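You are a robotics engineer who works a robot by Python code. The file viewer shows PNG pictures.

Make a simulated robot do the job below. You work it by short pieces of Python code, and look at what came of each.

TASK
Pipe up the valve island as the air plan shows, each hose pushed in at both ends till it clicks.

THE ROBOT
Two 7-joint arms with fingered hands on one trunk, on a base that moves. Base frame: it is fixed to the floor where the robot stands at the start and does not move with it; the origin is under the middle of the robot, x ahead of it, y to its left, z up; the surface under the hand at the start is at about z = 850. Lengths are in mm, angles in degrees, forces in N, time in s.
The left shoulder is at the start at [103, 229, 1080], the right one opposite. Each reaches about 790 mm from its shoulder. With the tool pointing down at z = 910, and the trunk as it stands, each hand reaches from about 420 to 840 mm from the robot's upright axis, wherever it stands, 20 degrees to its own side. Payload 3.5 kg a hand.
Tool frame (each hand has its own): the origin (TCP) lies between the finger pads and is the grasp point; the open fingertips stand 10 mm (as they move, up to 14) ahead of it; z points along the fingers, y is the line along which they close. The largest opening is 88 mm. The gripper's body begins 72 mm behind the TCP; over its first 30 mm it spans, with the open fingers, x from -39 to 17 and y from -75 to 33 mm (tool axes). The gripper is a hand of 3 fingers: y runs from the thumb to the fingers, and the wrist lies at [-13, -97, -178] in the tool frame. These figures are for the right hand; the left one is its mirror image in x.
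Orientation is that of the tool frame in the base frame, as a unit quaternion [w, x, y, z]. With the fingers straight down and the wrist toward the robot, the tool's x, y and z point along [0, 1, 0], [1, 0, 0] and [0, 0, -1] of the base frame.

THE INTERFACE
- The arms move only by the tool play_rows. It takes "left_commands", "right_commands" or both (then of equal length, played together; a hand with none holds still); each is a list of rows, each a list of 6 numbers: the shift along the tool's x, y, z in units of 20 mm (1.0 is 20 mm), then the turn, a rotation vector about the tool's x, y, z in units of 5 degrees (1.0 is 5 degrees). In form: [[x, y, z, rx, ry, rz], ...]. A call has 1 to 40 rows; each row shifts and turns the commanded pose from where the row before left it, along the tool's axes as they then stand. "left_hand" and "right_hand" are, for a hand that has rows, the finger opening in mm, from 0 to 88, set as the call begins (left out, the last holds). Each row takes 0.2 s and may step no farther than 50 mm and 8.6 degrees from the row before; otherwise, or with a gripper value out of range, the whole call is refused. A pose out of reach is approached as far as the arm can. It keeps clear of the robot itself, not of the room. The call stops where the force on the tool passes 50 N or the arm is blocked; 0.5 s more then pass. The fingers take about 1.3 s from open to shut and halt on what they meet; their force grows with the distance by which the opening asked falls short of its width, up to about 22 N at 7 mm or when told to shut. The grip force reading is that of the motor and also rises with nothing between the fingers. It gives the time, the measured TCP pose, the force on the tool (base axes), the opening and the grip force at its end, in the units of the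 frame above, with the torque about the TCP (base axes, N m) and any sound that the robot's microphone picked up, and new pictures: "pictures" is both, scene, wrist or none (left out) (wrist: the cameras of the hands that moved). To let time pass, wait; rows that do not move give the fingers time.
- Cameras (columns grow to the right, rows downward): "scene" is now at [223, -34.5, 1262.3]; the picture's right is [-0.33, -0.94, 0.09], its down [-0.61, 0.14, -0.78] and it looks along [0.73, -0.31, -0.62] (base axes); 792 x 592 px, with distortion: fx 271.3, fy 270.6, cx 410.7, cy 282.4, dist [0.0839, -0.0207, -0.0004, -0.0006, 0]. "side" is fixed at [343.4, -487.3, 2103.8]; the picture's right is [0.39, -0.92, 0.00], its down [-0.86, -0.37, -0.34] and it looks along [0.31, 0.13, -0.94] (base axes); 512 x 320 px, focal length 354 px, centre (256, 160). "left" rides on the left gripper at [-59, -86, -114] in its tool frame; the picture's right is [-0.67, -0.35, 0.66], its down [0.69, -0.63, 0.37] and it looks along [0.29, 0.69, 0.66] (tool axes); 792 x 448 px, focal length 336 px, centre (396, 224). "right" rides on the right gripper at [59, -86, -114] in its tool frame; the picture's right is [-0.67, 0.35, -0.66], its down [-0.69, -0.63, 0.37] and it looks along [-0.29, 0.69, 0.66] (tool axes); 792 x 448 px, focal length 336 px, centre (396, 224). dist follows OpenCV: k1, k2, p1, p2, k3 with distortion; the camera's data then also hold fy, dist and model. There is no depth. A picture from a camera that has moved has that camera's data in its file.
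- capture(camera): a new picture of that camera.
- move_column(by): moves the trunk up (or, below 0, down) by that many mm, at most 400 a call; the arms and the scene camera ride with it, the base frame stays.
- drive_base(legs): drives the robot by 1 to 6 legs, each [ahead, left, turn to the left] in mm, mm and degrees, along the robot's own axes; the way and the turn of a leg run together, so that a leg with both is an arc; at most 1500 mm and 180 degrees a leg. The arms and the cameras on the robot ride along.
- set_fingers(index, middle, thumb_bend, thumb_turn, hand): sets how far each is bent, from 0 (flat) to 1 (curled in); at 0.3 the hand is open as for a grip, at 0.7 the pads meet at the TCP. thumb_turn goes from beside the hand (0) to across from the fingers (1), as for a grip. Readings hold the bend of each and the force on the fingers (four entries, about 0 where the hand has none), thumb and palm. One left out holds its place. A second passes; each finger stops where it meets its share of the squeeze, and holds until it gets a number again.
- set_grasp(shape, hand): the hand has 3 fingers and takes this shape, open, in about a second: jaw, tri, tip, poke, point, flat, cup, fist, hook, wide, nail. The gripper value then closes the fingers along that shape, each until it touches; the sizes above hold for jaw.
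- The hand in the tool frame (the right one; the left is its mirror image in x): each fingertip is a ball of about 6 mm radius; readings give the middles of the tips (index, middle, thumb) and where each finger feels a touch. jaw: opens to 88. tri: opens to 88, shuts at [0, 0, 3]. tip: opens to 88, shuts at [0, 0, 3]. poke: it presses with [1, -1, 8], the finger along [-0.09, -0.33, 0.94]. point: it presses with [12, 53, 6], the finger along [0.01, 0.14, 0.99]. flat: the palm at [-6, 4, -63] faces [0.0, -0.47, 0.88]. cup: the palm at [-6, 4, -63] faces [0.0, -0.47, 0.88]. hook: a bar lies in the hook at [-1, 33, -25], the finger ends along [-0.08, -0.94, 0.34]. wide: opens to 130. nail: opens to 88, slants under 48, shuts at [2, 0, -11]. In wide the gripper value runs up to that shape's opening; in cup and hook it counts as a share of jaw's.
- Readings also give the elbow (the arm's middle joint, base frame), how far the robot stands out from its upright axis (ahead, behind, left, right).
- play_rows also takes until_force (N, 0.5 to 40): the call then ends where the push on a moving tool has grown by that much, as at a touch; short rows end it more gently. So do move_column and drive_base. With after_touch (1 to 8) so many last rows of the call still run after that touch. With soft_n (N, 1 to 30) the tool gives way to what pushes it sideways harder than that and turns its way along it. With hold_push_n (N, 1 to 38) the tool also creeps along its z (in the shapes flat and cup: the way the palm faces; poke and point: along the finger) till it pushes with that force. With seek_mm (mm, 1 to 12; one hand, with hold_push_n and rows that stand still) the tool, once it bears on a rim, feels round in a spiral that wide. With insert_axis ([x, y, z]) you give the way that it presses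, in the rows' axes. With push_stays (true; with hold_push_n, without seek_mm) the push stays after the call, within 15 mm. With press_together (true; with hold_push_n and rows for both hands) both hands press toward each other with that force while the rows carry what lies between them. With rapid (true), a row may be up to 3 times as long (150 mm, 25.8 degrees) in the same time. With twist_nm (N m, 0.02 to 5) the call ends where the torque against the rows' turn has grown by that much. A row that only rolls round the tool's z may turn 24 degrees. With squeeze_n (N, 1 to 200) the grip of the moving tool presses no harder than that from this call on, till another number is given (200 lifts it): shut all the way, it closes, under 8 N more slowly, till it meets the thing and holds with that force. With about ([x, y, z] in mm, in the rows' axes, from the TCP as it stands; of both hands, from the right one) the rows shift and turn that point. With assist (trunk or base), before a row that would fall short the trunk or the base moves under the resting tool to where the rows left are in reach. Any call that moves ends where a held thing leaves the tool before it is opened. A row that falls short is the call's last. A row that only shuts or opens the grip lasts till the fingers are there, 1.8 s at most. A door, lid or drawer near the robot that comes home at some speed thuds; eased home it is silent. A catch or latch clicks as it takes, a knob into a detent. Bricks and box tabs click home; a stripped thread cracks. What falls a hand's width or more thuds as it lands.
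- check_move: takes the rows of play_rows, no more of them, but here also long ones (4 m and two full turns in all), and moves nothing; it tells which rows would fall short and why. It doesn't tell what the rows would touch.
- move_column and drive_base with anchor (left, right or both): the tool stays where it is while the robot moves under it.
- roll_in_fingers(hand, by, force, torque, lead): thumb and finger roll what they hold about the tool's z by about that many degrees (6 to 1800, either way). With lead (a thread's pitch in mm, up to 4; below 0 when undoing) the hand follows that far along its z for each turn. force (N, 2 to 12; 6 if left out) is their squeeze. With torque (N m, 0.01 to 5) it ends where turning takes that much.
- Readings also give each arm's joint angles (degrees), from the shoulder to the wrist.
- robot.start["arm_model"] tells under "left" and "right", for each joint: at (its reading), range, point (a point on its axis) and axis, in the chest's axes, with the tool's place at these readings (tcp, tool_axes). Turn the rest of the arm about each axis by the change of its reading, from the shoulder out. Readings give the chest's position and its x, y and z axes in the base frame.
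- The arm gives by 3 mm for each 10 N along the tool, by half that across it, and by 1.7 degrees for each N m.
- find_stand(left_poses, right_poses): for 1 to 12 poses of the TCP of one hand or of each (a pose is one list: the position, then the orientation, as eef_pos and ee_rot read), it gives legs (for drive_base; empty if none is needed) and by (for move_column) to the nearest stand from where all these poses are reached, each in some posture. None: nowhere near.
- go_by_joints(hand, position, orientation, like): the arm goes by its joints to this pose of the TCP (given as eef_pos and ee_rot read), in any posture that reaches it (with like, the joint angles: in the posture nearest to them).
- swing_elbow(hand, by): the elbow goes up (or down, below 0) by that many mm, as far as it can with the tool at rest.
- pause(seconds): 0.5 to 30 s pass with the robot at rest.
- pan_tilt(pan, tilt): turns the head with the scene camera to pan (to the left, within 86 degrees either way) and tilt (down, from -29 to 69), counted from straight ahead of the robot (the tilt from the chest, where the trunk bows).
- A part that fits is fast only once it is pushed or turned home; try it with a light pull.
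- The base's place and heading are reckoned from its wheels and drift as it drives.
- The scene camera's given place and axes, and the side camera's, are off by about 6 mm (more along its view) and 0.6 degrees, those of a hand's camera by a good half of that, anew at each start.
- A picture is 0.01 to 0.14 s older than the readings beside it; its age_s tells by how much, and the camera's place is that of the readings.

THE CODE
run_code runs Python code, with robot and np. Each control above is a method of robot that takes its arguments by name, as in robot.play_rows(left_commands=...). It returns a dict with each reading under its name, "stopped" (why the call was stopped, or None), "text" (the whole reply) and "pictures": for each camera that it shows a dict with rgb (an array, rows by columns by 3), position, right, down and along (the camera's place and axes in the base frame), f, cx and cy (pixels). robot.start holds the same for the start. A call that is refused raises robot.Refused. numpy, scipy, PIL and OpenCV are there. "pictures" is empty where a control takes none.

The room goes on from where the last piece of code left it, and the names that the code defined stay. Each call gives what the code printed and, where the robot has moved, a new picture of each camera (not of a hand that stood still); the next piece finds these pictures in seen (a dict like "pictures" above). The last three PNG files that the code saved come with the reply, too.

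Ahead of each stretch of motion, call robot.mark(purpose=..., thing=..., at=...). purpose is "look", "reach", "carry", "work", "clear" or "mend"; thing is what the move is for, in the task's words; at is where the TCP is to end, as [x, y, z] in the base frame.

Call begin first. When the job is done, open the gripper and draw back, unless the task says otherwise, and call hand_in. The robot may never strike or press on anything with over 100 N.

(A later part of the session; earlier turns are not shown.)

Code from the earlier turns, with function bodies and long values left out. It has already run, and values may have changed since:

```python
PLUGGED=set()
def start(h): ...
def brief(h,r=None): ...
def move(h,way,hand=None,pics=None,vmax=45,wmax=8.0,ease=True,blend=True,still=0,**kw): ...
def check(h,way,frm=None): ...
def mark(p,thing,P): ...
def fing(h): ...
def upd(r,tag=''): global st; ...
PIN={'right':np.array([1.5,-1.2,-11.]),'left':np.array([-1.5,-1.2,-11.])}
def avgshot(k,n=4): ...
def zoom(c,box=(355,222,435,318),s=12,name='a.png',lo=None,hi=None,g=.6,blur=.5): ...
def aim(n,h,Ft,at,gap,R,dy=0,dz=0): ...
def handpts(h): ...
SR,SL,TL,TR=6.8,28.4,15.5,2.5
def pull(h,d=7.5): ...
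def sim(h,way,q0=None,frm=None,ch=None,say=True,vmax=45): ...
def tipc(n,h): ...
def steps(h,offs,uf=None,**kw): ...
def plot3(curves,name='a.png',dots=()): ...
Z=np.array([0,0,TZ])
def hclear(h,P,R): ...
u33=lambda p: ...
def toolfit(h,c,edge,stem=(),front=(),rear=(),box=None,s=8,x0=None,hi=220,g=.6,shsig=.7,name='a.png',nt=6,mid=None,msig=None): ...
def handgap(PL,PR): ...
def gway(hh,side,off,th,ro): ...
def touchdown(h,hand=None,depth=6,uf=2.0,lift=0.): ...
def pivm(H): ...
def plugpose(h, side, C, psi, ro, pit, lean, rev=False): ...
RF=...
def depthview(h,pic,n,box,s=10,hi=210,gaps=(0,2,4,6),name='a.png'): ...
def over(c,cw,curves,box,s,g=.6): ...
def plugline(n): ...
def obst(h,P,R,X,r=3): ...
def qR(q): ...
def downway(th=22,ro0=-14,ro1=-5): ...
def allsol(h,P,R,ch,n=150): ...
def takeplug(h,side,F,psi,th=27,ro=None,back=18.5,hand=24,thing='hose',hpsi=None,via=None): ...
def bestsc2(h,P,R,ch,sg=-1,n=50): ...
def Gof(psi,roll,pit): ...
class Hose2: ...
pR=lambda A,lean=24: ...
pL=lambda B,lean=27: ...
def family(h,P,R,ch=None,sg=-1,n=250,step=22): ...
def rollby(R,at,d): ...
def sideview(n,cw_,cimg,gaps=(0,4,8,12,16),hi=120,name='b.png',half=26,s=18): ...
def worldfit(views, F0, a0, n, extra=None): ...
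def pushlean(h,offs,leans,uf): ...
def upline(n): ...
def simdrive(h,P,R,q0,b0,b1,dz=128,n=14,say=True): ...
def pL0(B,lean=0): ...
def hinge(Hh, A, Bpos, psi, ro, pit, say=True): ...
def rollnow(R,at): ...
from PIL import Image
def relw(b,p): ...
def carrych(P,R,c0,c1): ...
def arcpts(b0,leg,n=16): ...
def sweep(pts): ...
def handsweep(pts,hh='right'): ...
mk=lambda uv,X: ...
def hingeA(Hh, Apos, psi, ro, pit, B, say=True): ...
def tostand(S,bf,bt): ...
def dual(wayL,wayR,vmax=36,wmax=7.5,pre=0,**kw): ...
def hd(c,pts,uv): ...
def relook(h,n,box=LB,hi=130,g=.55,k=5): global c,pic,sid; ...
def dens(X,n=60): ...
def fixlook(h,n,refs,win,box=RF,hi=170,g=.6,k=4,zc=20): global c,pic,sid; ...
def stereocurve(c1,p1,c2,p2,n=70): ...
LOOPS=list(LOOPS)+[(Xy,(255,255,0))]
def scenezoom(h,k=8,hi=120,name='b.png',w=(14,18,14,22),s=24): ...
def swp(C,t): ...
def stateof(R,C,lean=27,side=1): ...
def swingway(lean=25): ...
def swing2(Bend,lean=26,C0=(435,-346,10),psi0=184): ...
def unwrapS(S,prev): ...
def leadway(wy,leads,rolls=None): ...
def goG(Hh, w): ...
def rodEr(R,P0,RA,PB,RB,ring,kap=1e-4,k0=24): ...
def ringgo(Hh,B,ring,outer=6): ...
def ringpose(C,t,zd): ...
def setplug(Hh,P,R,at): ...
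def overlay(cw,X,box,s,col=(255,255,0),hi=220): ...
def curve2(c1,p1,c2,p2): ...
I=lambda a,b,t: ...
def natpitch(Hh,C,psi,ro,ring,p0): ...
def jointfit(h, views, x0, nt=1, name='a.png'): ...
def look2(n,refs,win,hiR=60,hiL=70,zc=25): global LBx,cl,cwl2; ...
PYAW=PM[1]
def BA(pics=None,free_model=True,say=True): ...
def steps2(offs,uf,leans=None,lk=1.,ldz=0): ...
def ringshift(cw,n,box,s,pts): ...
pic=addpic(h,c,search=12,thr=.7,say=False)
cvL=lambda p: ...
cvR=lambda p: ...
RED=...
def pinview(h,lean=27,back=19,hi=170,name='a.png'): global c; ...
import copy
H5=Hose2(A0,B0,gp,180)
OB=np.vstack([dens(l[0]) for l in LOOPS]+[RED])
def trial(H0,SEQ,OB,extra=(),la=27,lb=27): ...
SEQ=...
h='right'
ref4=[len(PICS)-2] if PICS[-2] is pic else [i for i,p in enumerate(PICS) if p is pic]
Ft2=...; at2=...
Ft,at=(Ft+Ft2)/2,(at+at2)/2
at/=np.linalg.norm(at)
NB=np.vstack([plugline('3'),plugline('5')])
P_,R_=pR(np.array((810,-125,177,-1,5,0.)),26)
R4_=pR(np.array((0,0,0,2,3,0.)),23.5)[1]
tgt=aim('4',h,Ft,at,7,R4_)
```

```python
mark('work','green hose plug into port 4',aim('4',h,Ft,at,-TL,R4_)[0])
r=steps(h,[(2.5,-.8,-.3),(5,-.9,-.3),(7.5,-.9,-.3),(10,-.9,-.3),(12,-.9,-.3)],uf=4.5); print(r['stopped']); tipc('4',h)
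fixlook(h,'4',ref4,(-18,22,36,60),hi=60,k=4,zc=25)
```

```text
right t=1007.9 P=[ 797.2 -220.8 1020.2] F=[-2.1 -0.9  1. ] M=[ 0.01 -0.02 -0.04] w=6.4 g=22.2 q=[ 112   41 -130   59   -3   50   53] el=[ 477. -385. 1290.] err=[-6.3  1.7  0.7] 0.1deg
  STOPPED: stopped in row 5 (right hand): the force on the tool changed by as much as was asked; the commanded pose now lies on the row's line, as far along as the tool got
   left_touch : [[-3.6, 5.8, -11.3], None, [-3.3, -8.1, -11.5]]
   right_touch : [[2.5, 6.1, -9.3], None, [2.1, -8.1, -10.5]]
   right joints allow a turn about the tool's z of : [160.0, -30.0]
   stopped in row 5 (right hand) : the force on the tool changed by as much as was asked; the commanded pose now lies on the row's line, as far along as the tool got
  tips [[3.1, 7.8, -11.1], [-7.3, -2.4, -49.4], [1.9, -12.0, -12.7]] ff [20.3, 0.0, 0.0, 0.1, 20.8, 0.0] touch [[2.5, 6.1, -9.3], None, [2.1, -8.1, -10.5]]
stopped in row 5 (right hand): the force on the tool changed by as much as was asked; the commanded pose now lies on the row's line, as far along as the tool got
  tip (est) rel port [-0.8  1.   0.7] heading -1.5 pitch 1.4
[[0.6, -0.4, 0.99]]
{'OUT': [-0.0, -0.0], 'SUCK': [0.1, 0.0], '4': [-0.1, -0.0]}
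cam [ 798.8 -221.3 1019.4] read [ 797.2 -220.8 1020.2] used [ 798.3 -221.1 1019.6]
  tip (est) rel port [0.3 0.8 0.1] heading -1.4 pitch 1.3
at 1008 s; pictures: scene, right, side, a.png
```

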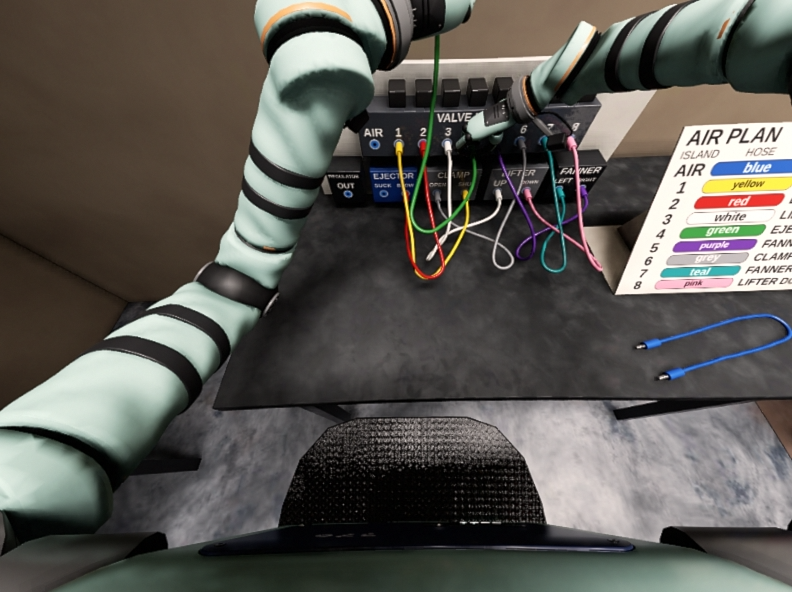

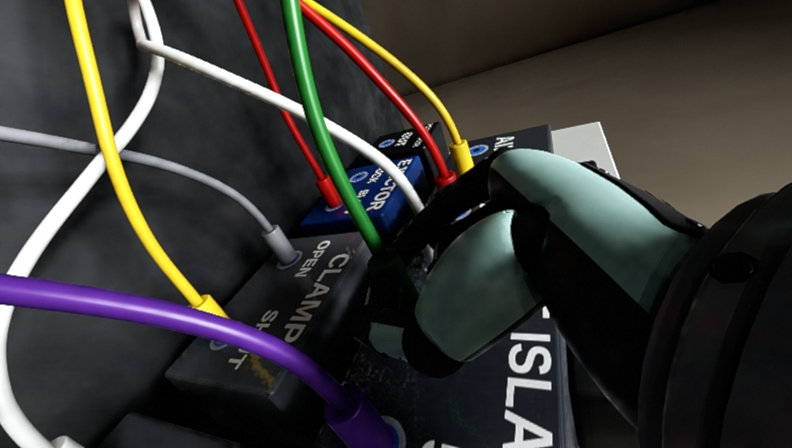

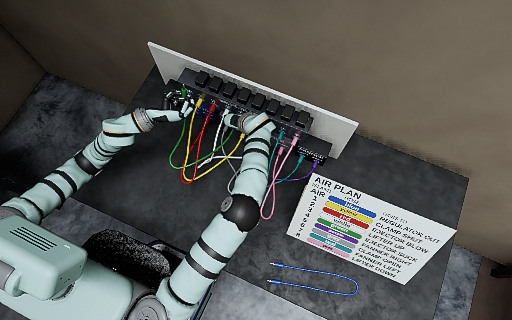

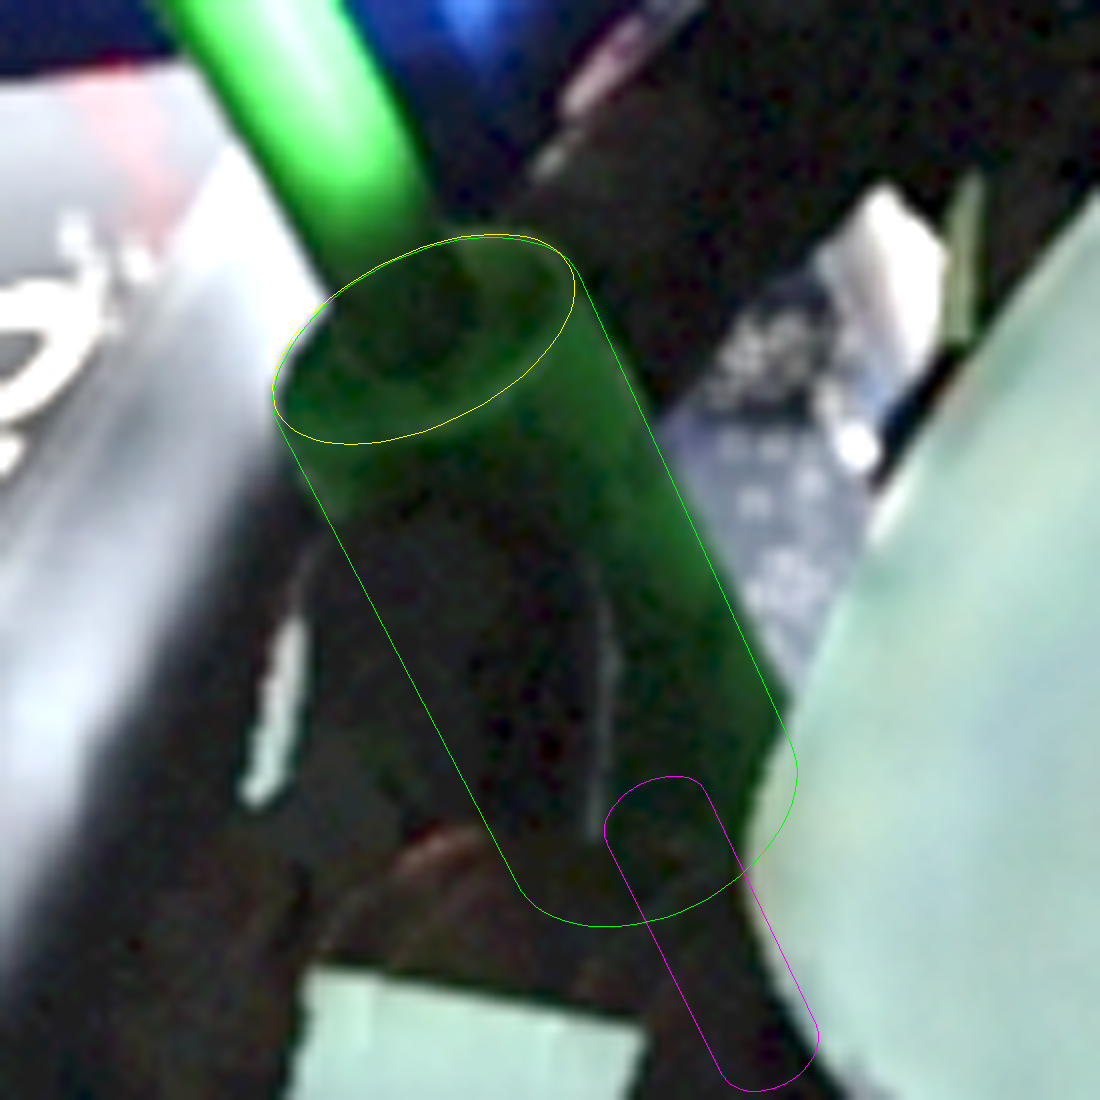

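```python
c=avgshot(h,8); Image.fromarray(zoom(c,RF,10,None,hi=45,g=.7)).save('c.png')
Fo,ao=Ft.copy(),at.copy()
Ft,at=toolfit(h,c,[(600,335),(640,420),(690,515),(740,610),(790,700),(295,455),(322,510)],rear=[(280,400),(295,352),(325,314),(470,236),(520,235),(560,258),(450,425),(520,385)],box=RF,s=10,x0=(Fo,ao),nt=1,hi=45)
tipc('4',h); cw_,bx=scenezoom(h,hi=70,k=12); r=upd(robot.pause(seconds=.5)); brief(h,r); fing(h)
```

```text
front [-16.2  -2.1  -2.6] axis [-0.94 -0.05  0.34] +- [0.7 0.9] lean 20.0 yaw -2.8 shift/bias [-0.6  0.4 -0.3] tip [-30.7  -2.8   2.7] +- [0.4 0.8 0.8]
  res [-0.3 -1.  -0.6 -0.3  0.7 -0.   1.  -1.2 -0.7 -0.3  0.8  0.9  0.4 -0.6  0.6  0.3 -0.1 -0.3  0.3 -0.7  0.1 -0.1 -0.6] pinch behind front 19.9 mid [ 2.3 -1.  -9.9] 1
  tip (est) rel port [0.6 1.9 1.3] heading 0.0 pitch 3.0
right t=1008.4 P=[ 797.2 -220.7 1020.3] F=[-2.1 -0.9 -0.4] M=[ 0.06 -0.03 -0.05] w=6.4 g=22.1 q=[ 112   41 -130   59   -3   50   53] el=[ 477. -385. 1290.] err=[-1.1  0.4  0.7] 0.0deg
   left_mean force : [0.12, -0.17, -0.54]
   left_touch : [[-2.8, 4.9, -11.0], None, [-4.0, -8.2, -10.8]]
   right_mean force : [-2.46, 0.58, 0.21]
   right_touch : [[1.7, 5.9, -10.6], None, [1.8, -7.9, -9.6]]
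  tips [[3.1, 7.8, -11.1], [-7.3, -2.4, -49.4], [1.9, -12.0, -12.7]] ff [20.3, 0.0, 0.1, 0.0, 21.0, 0.1] touch [[1.7, 5.9, -10.6], None, [1.8, -7.9, -9.6]]
at 1008 s; pictures: scene, side, c.png, a.png, b.png
```

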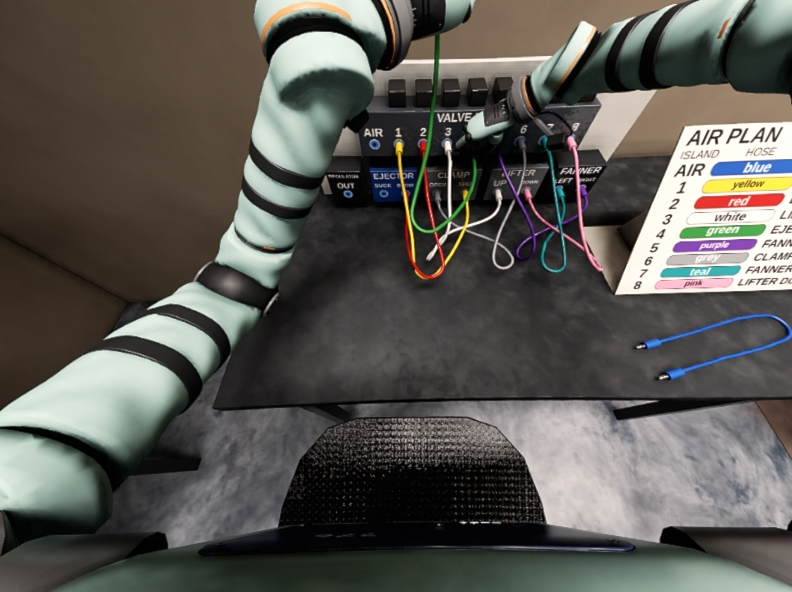

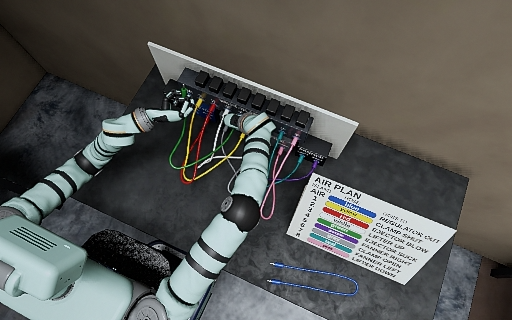

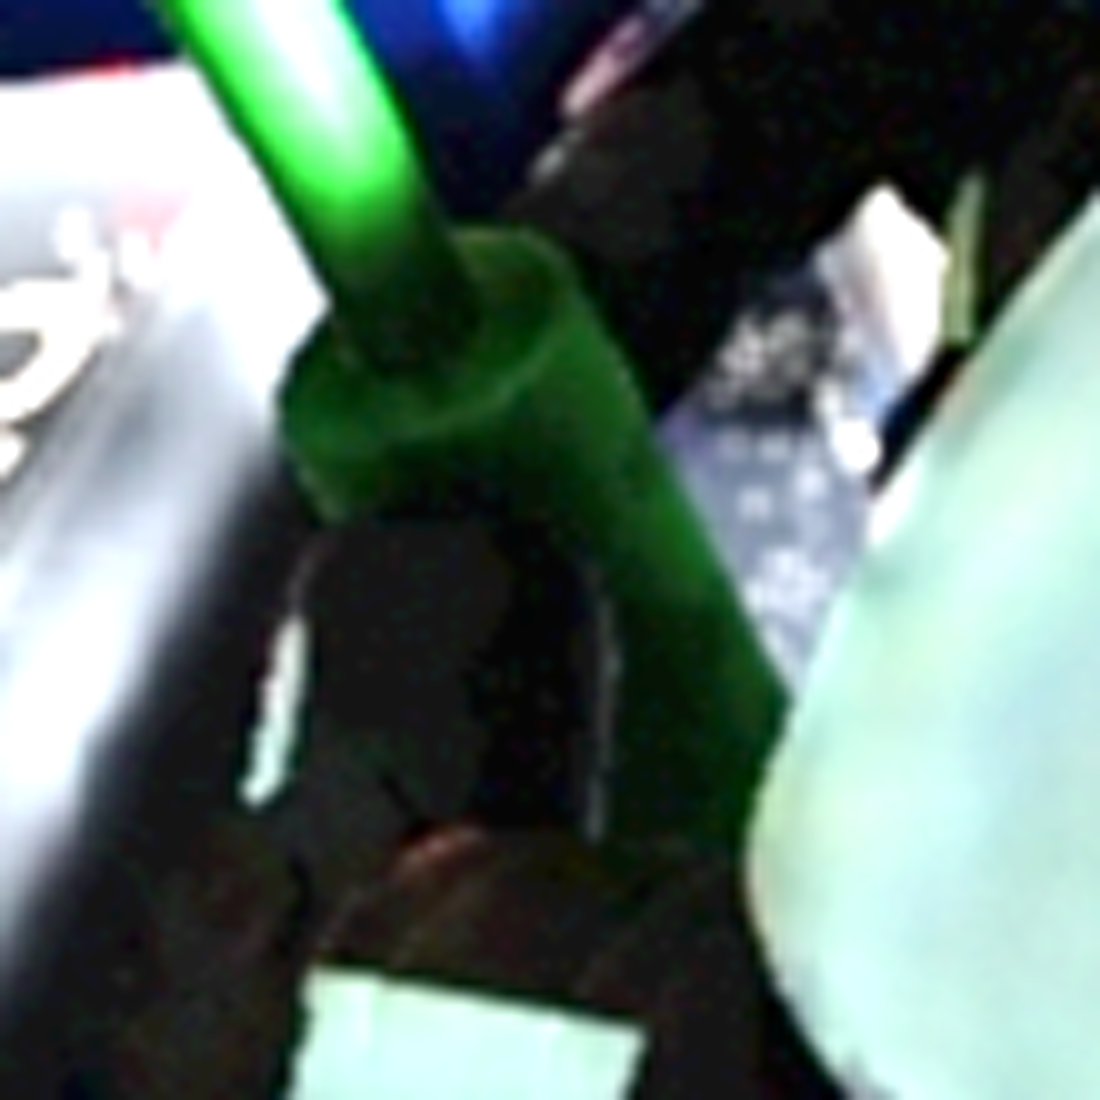

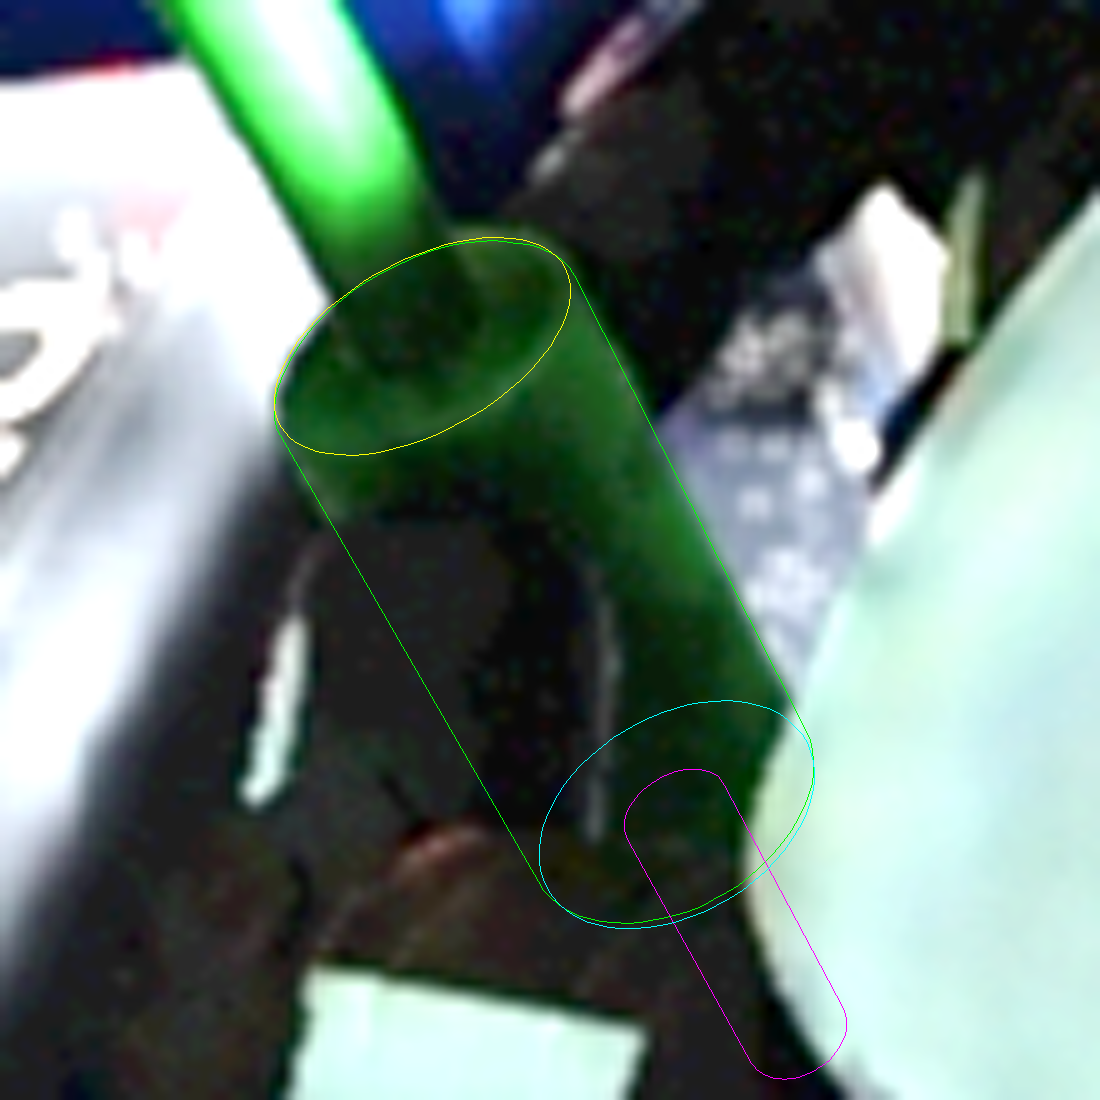

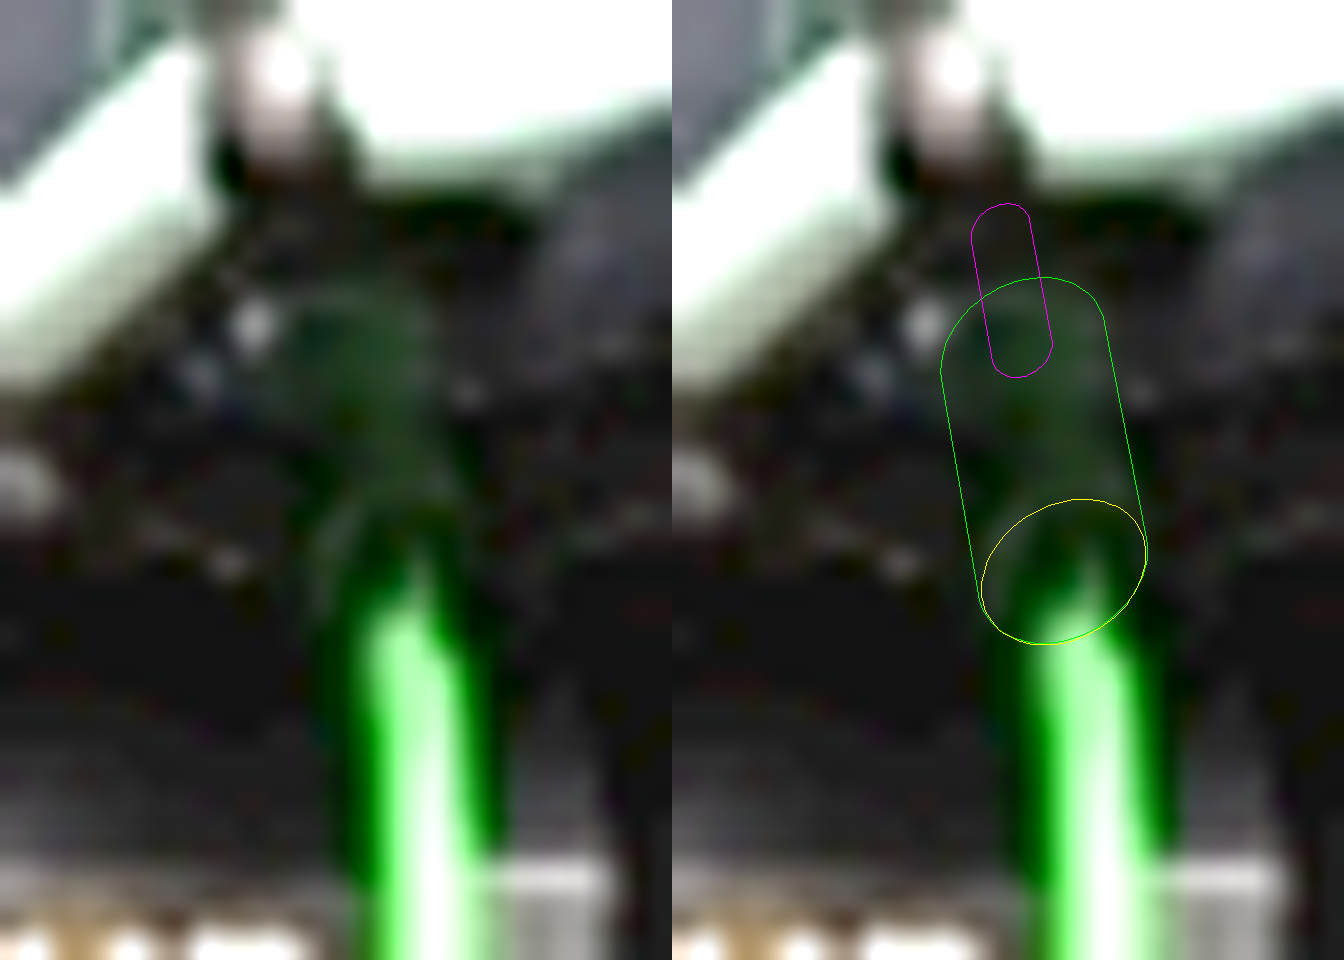

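```python
r=steps(h,[(-1.6,-.9,-.6),(-1.6,-1.7,-1.1),(-.6,-1.7,-1.1),(1.4,-1.6,-1.1),(3.4,-1.6,-1.1),(5.4,-1.6,-1.1)],uf=6.5); print(r['stopped']); tipc('4',h)
fixlook(h,'4',ref4,(-18,22,36,60),hi=50,k=6,zc=25)
```

```text
right t=1010.1 P=[ 801.6 -223.4 1019.2] F=[-3.1 -0.5 -0.9] M=[ 0.03 -0.03 -0.05] w=6.3 g=22.0 q=[ 112   42 -128   58   -7   51   55] el=[ 480. -392. 1284.] err=[-2.1 -0.6  0.7] 0.3deg
   left_touch : [[-3.2, 5.5, -11.4], None, [-3.5, -7.3, -10.9]]
   right_touch : [[2.8, 4.2, -10.2], None, [1.6, -8.3, -9.6]]
   right joints allow a turn about the tool's z of : [190.0, -30.0]
  tips [[3.1, 7.8, -11.1], [-7.3, -2.4, -49.4], [1.9, -12.0, -12.7]] ff [19.8, 0.0, 0.0, 0.0, 21.0, 0.1] touch [[2.8, 4.2, -10.2], None, [1.6, -8.3, -9.6]]
None
  tip (est) rel port [6.  0.3 0.2] heading 0.0 pitch 3.0
[[1.8, -1.4, 0.99]]
{'SUCK': [0.1, -0.0], '4': [-0.2, 0.1]}
cam [ 803.2 -222.9 1018.6] read [ 801.7 -223.1 1019.2] used [ 803.  -222.9 1018.7]
  tip (est) rel port [5.4 0.1 0.3] heading -0.0 pitch 3.0
at 1010 s; pictures: scene, right, side, a.png
```

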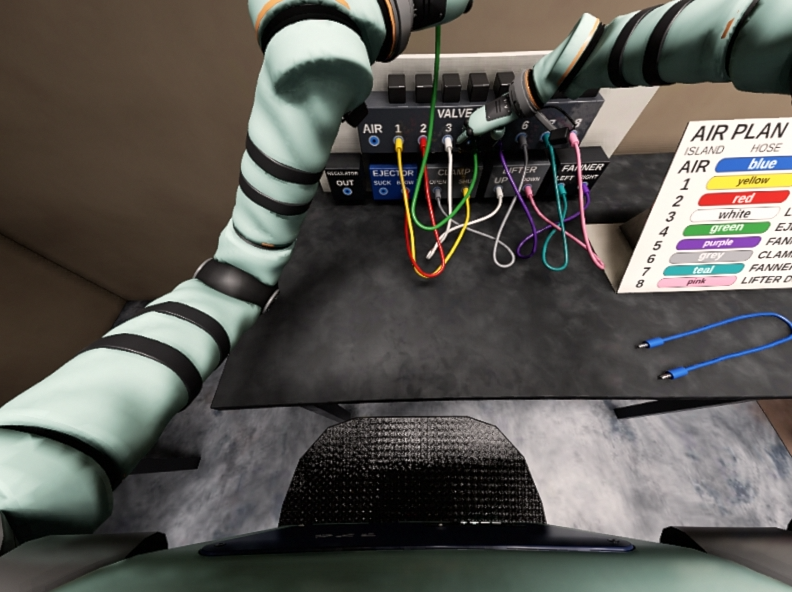

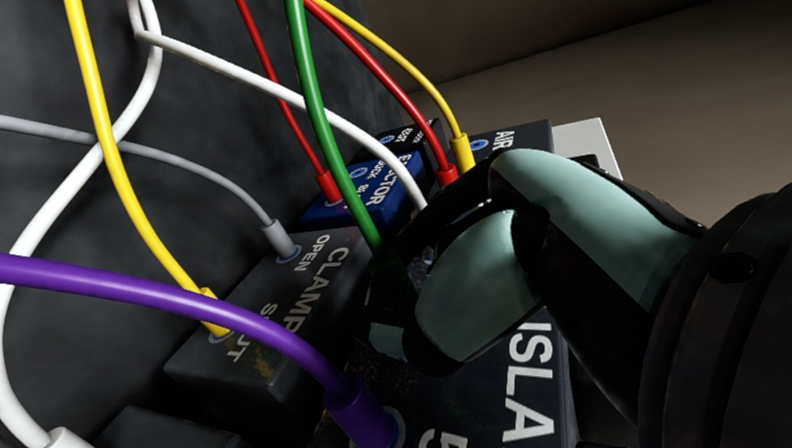

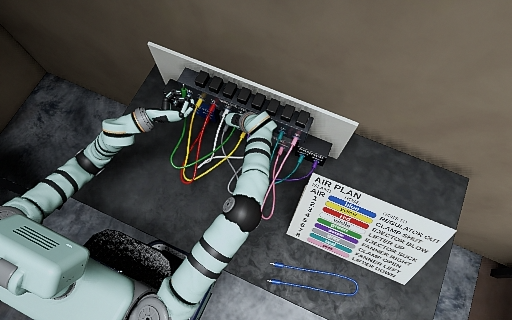

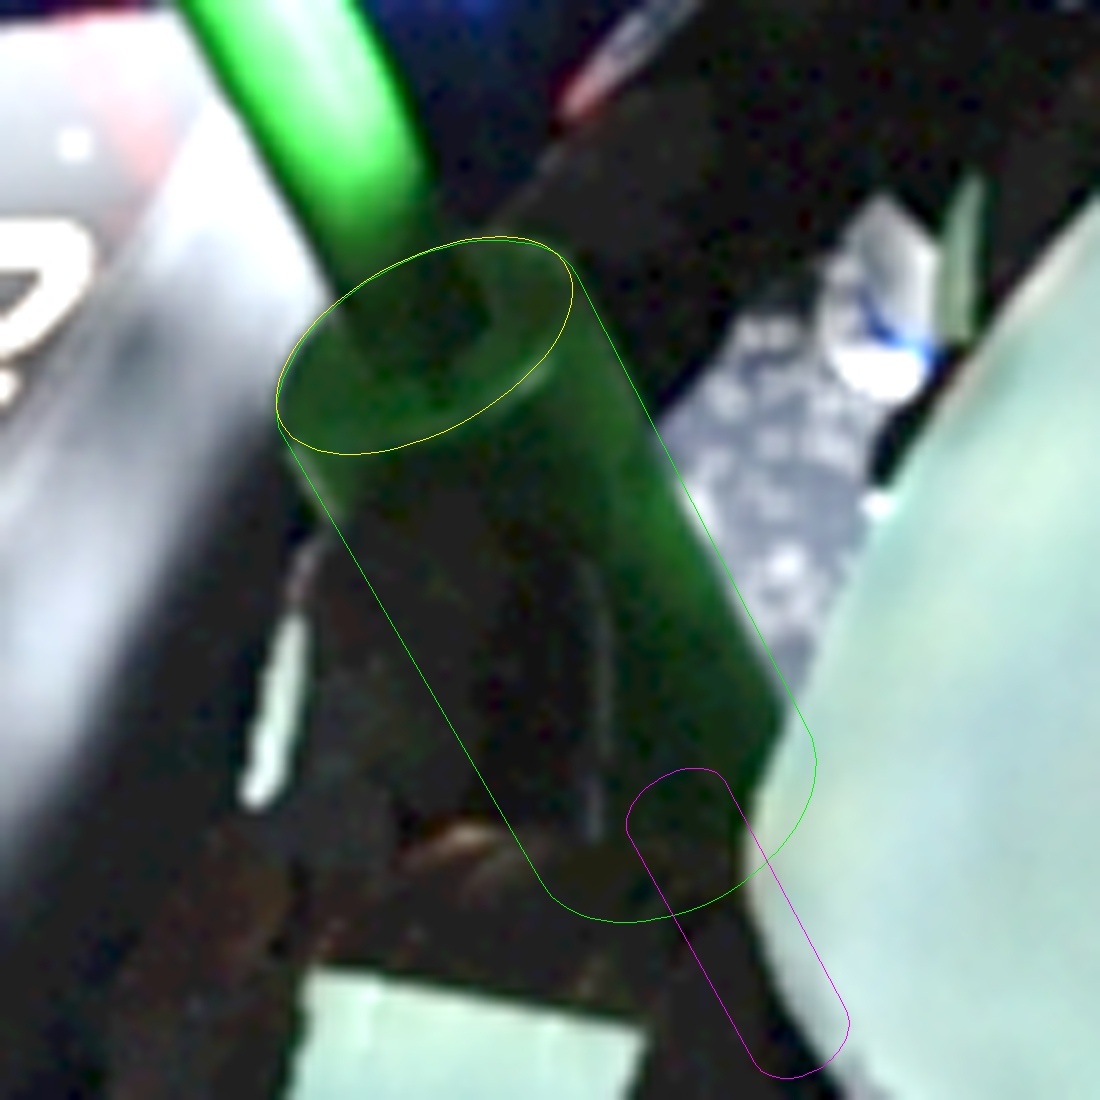

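```python
r=pushlean(h,[(3,0,.2),(6,0,.5),(9,0,.8),(12,0,1),(14.5,0,1.1),(17,0,1.2),(18.5,0,1.2)],[.5,1,1.5,2,2.5,3,3],18); print(r['stopped']); print([l for l in r['text'].split('\n') if 'heard' in l or 'sound' in l]); tipc('4',h)
fixlook(h,'4',ref4,(-18,22,36,60),hi=50,k=6,zc=25); depthview(h,pic,'4',RF,hi=50)
```

```text
right t=1011.8 P=[ 815.7 -222.8 1022.4] F=[-15.2   0.7  -1.3] M=[-0.03 -0.11 -0.01] w=7.3 g=21.8 q=[ 109   40 -126   53   -7   51   52] el=[ 488. -387. 1269.] err=[-6.2  0.5  2.2] 0.2deg
   left_touch : [[-3.9, 4.8, -11.4], None, [-3.4, -8.3, -11.3]]
   right_touch : [[1.7, 4.2, -10.3], None, [4.3, -7.8, -9.6]]
   right joints allow a turn about the tool's z of : [160.0, -20.0]
   heard : snap
  tips [[3.1, 7.8, -11.1], [-7.3, -2.4, -49.4], [3.7, -12.2, -12.3]] ff [22.3, 0.1, 0.0, 0.0, 23.5, 0.0] touch [[1.7, 4.2, -10.3], None, [4.3, -7.8, -9.6]]
None
['heard: snap']
  tip (est) rel port [23.8  0.   3.4] heading -0.2 pitch 6.0
[[1.0, -1.8, 0.98]]
{'4': [-0.1, 0.0]}
cam [ 818.2 -221.7 1020.1] read [ 815.9 -222.6 1022.4] used [ 818.7 -222.3 1020.6]
  tip (est) rel port [20.5  1.   3.7] heading -0.1 pitch 6.0
at 1012 s; pictures: scene, right, side, a.png
```

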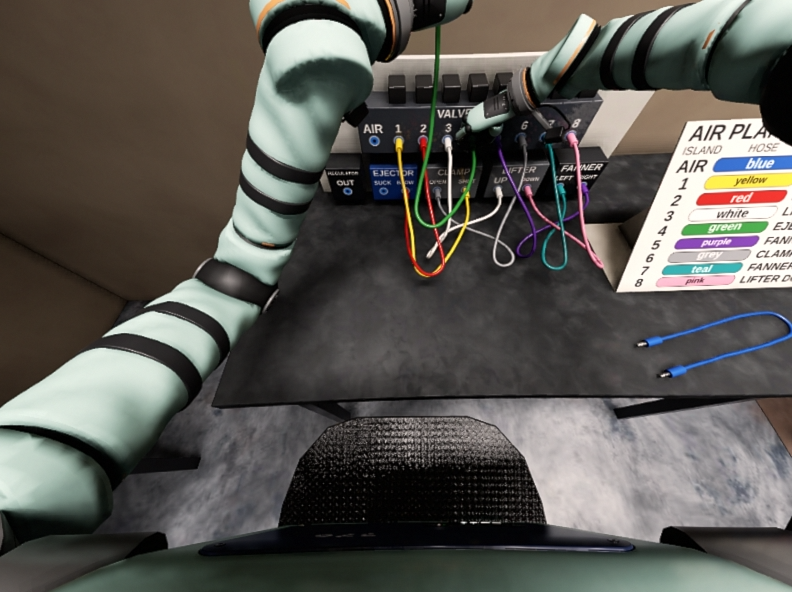

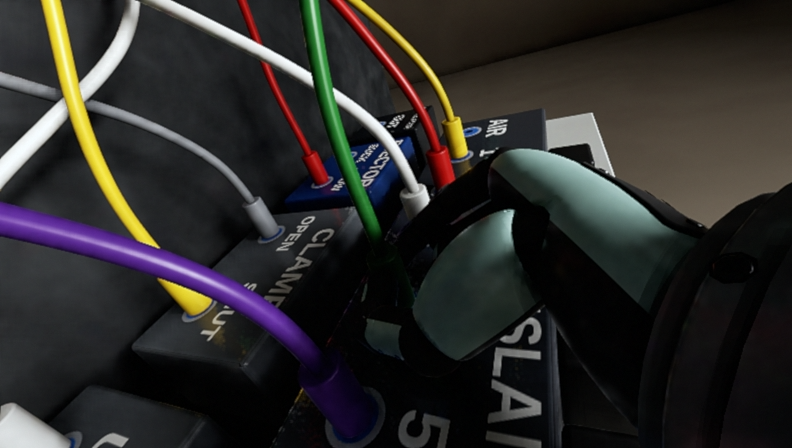

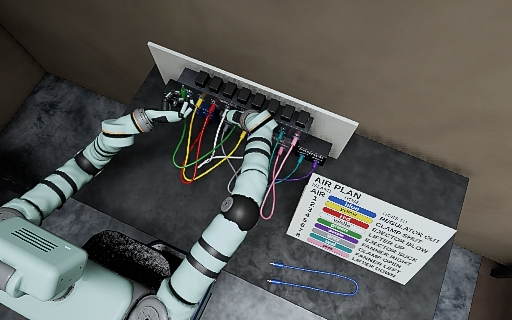

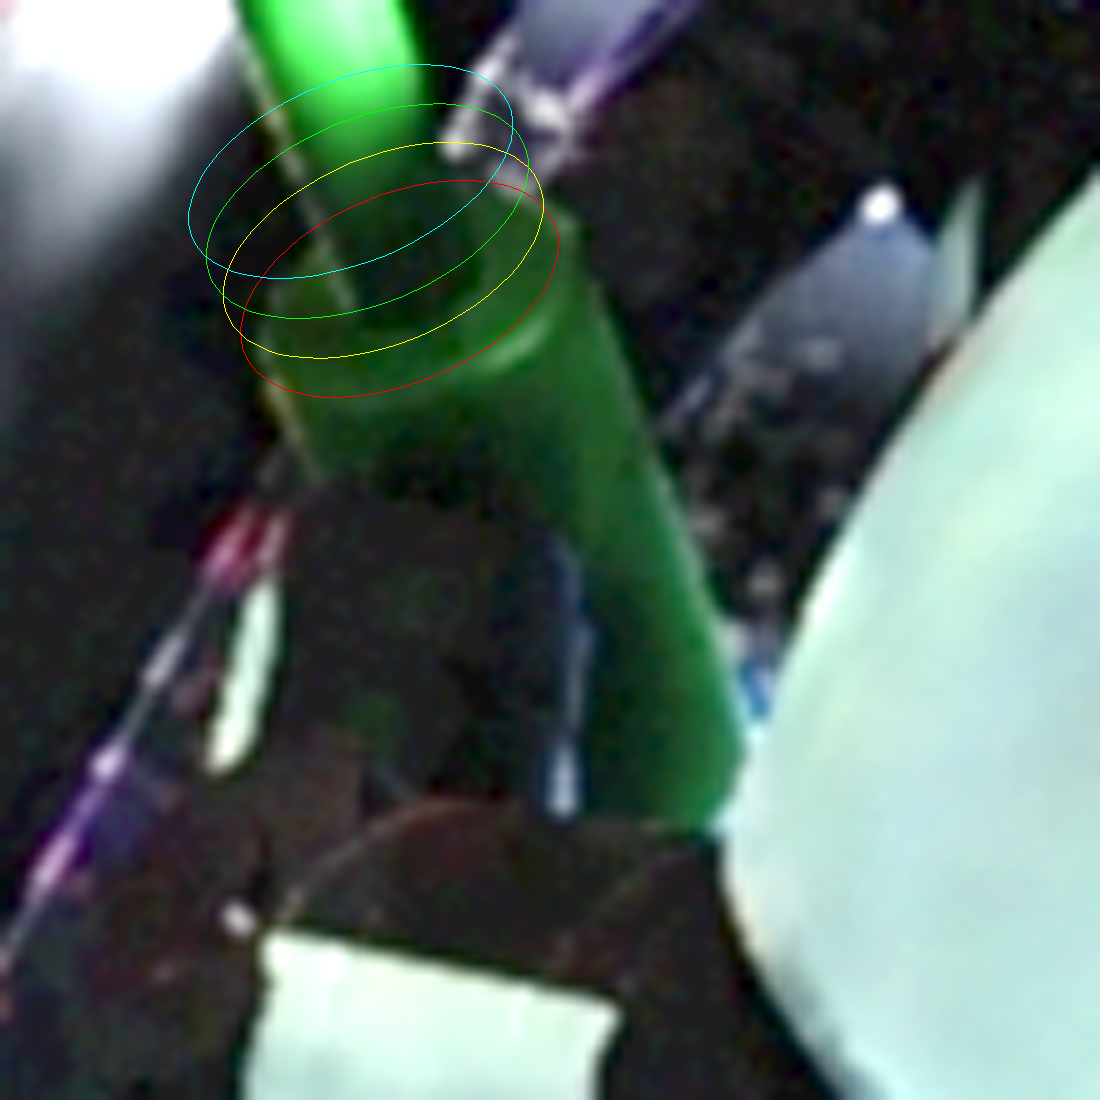

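```python
mark('work','green hose plug in port 4, light pull',start(h)[0]-[13,0,0])
r=pull(h,13.5); fixlook(h,'4',ref4,(-18,22,36,60),hi=50,k=4,zc=25); depthview(h,pic,'4',RF,hi=50)
```

```text
right t=1013.0 P=[ 811.3 -222.9 1020. ] F=[ 9.4 -0.9 -1. ] M=[ 0.02  0.12 -0.07] w=5.3 g=21.6 q=[ 111   43 -126   59   -6   48   54] el=[ 477. -397. 1283.] err=[ 6.1 -0.9 -0.6] 0.2deg
   left_touch : [[-2.8, 4.6, -11.4], None, [-2.4, -7.8, -10.8]]
   right_touch : [[1.7, 6.1, -9.7], None, [0.4, -8.0, -9.5]]
   right joints allow a turn about the tool's z of : [160.0, -30.0]
  tips [[2.9, 8.0, -10.2], [-7.3, -2.4, -49.4], [1.3, -12.2, -12.0]] ff [18.4, 0.0, 0.0, 0.0, 20.5, 0.0] touch [[1.7, 6.1, -9.7], None, [0.4, -8.0, -9.5]]
[[1.4, 0.4, 0.99]]
{'4': [-0.0, 0.0]}
cam [ 813.5 -223.2 1019.3] read [ 811.1 -222.8 1020. ] used [ 811.  -222.8 1019.7]
  tip (est) rel port [12.8  0.3  2.9] heading -0.2 pitch 6.0
at 1013 s; pictures: scene, right, left, side, a.png
```

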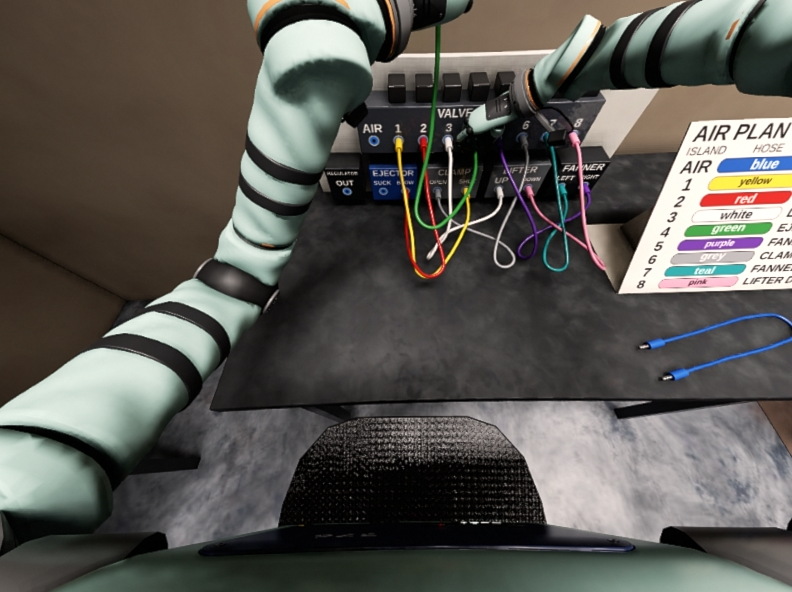

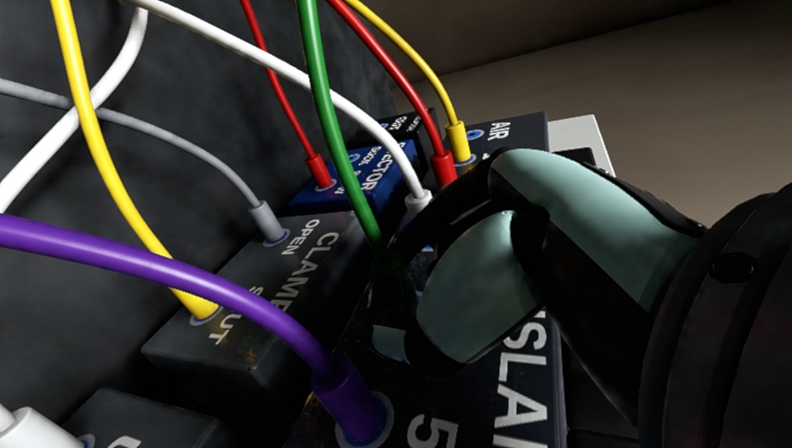

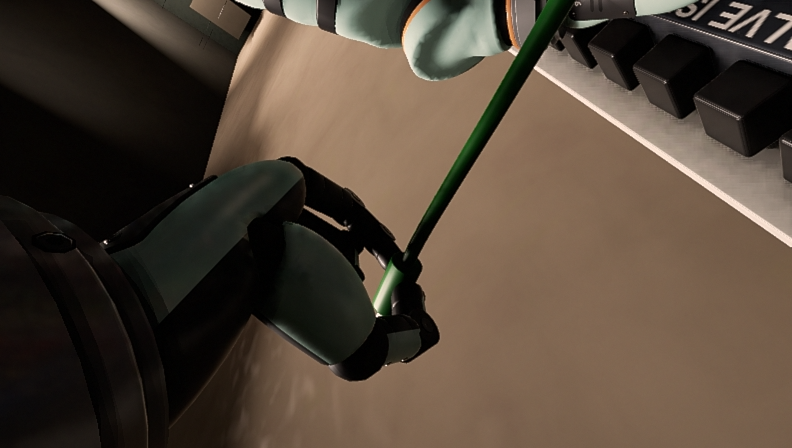

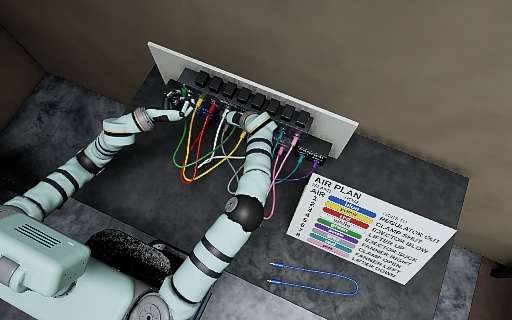

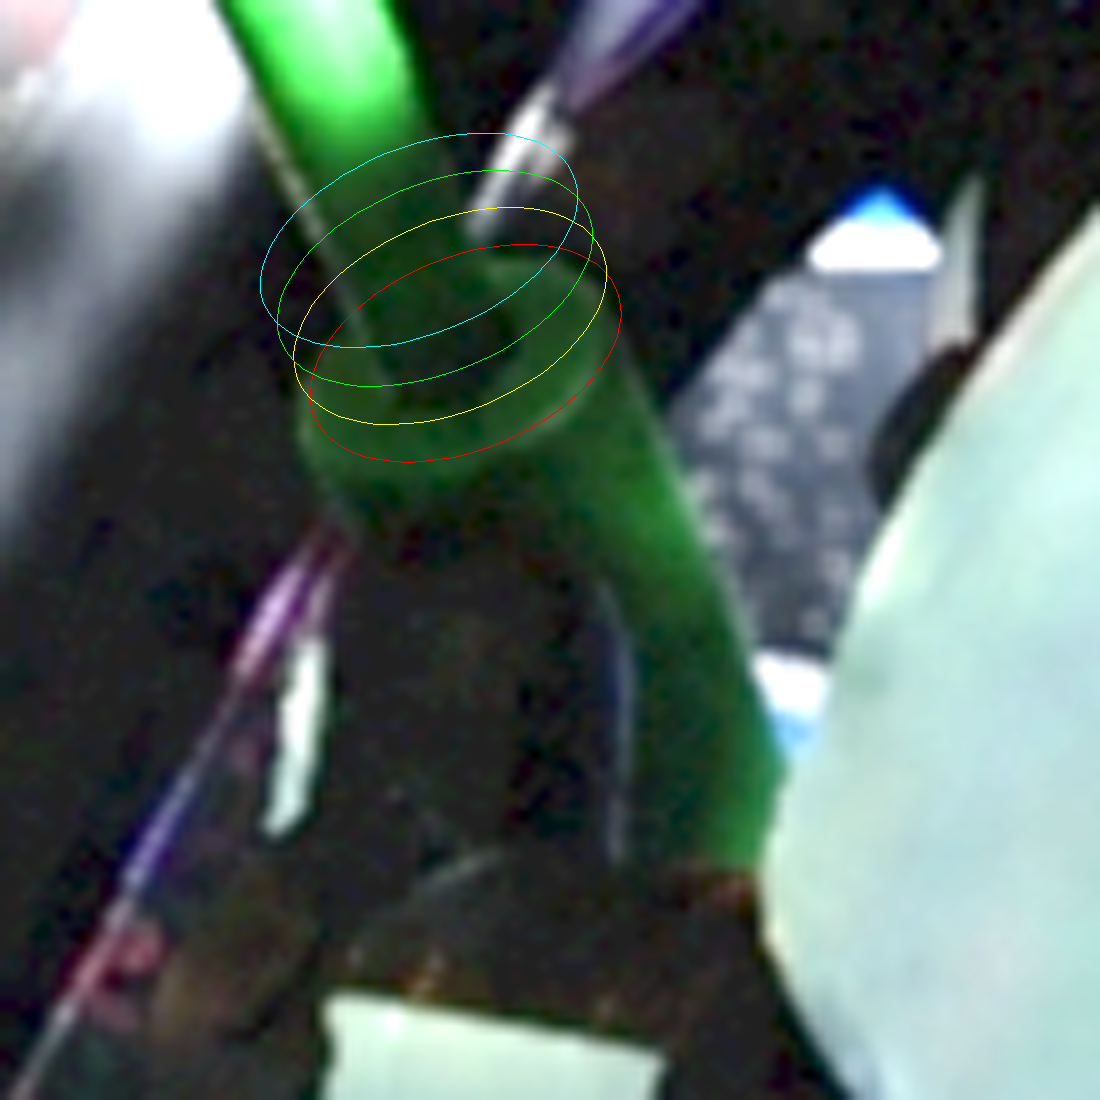

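```python
PLUGGED.add('4')
A4=np.array((808,-225,177,-1,3,0.)); Bc=stateof(start('left')[1],start('left')[0]+start('left')[1]@PIN['left']-Z,27,-1); print(Bc.round())
H6=copy.deepcopy(H5)
for a,b in SEQ: H6.go(a,b)
H6.go((770,-224,177,-1,3,0),Bc); print(H6.go(A4,Bc))
DS=[(722,-60,310,8,-16,69),(735,-15,200,6,-14,60),(748,-12,115,4,-12,42),(757,-24,74,4,-10,24),(772,-32,54,4,-10,3)]
Hh=copy.deepcopy(H6); cur=[(H6.X.copy(),(0,255,0))]
for b in DS:
    print(b,Hh.go(A4,b),'loop gap',np.linalg.norm(Hh.X[:,None]-OB[None],axis=2).min().round(),'hand-loops',obst('left',*pL(np.array(b,float),27),OB),'panel',hclear('left',*pL(np.array(b,float),27)).min()); cur.append((Hh.X.copy(),(0,255,0)))
plot3([(dens(l[0]),l[1]) for l in LOOPS]+[(RED,(255,0,0))]+cur)
sim('left',[pL(np.array(b,float),27) for b in DS]); pinview('left',name='b.png');
```

```text
[ 714. -123.  422.   10.  -16.   67.]
mA [  4.   1. -12.] mB [ 1. -2. -4.] apex [ 581. -109.  193.] zmin 177
(722, -60, 310, 8, -16, 69) mA [  2. -21. -18.] mB [-1. -6.  6.] apex [624. -98.  64.] zmin 64 loop gap 2.0 hand-loops 138.0 panel 137.0
(735, -15, 200, 6, -14, 60) mA [  0. -36. -15.] mB [-0. -9. 21.] apex [ 635. -156.    4.] zmin 2 loop gap 4.0 hand-loops 53.0 panel 108.0
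(748, -12, 115, 4, -12, 42) mA [ -0. -38.  -9.] mB [-1. -7. 29.] apex [ 613. -198.    8.] zmin 2 loop gap 8.0 hand-loops 28.0 panel 94.0
(757, -24, 74, 4, -10, 24) mA [  0. -40.  -6.] mB [-2. -8. 29.] apex [ 609. -217.    9.] zmin 2 loop gap 18.0 hand-loops 27.0 panel 82.0
(772, -32, 54, 4, -10, 3) mA [  1. -38.  -5.] mB [ -3. -12.  26.] apex [ 602. -215.   16.] zmin 12 loop gap 9.0 hand-loops 27.0 panel 58.0
0 q [ 41  11 -13 113  44 -48 -78] minscore 31 lim 31 arm 43 hand 137 body 135
1 q [ 33  26 -21 108  48 -31 -76] minscore 32 lim 32 arm 33 hand 108 body 132
2 q [ 35  30 -27  99  55 -33 -66] minscore 40 lim 40 arm 40 hand 64 body 175
3 q [ 43  31 -33  91  63 -43 -52] minscore 49 lim 49 arm 58 hand 59 body 195
4 q [ 68  41 -67  75  99 -32 -49] minscore 55 lim 55 arm 115 hand 58 body 249
at 1013 s; pictures: a.png, b.png
```

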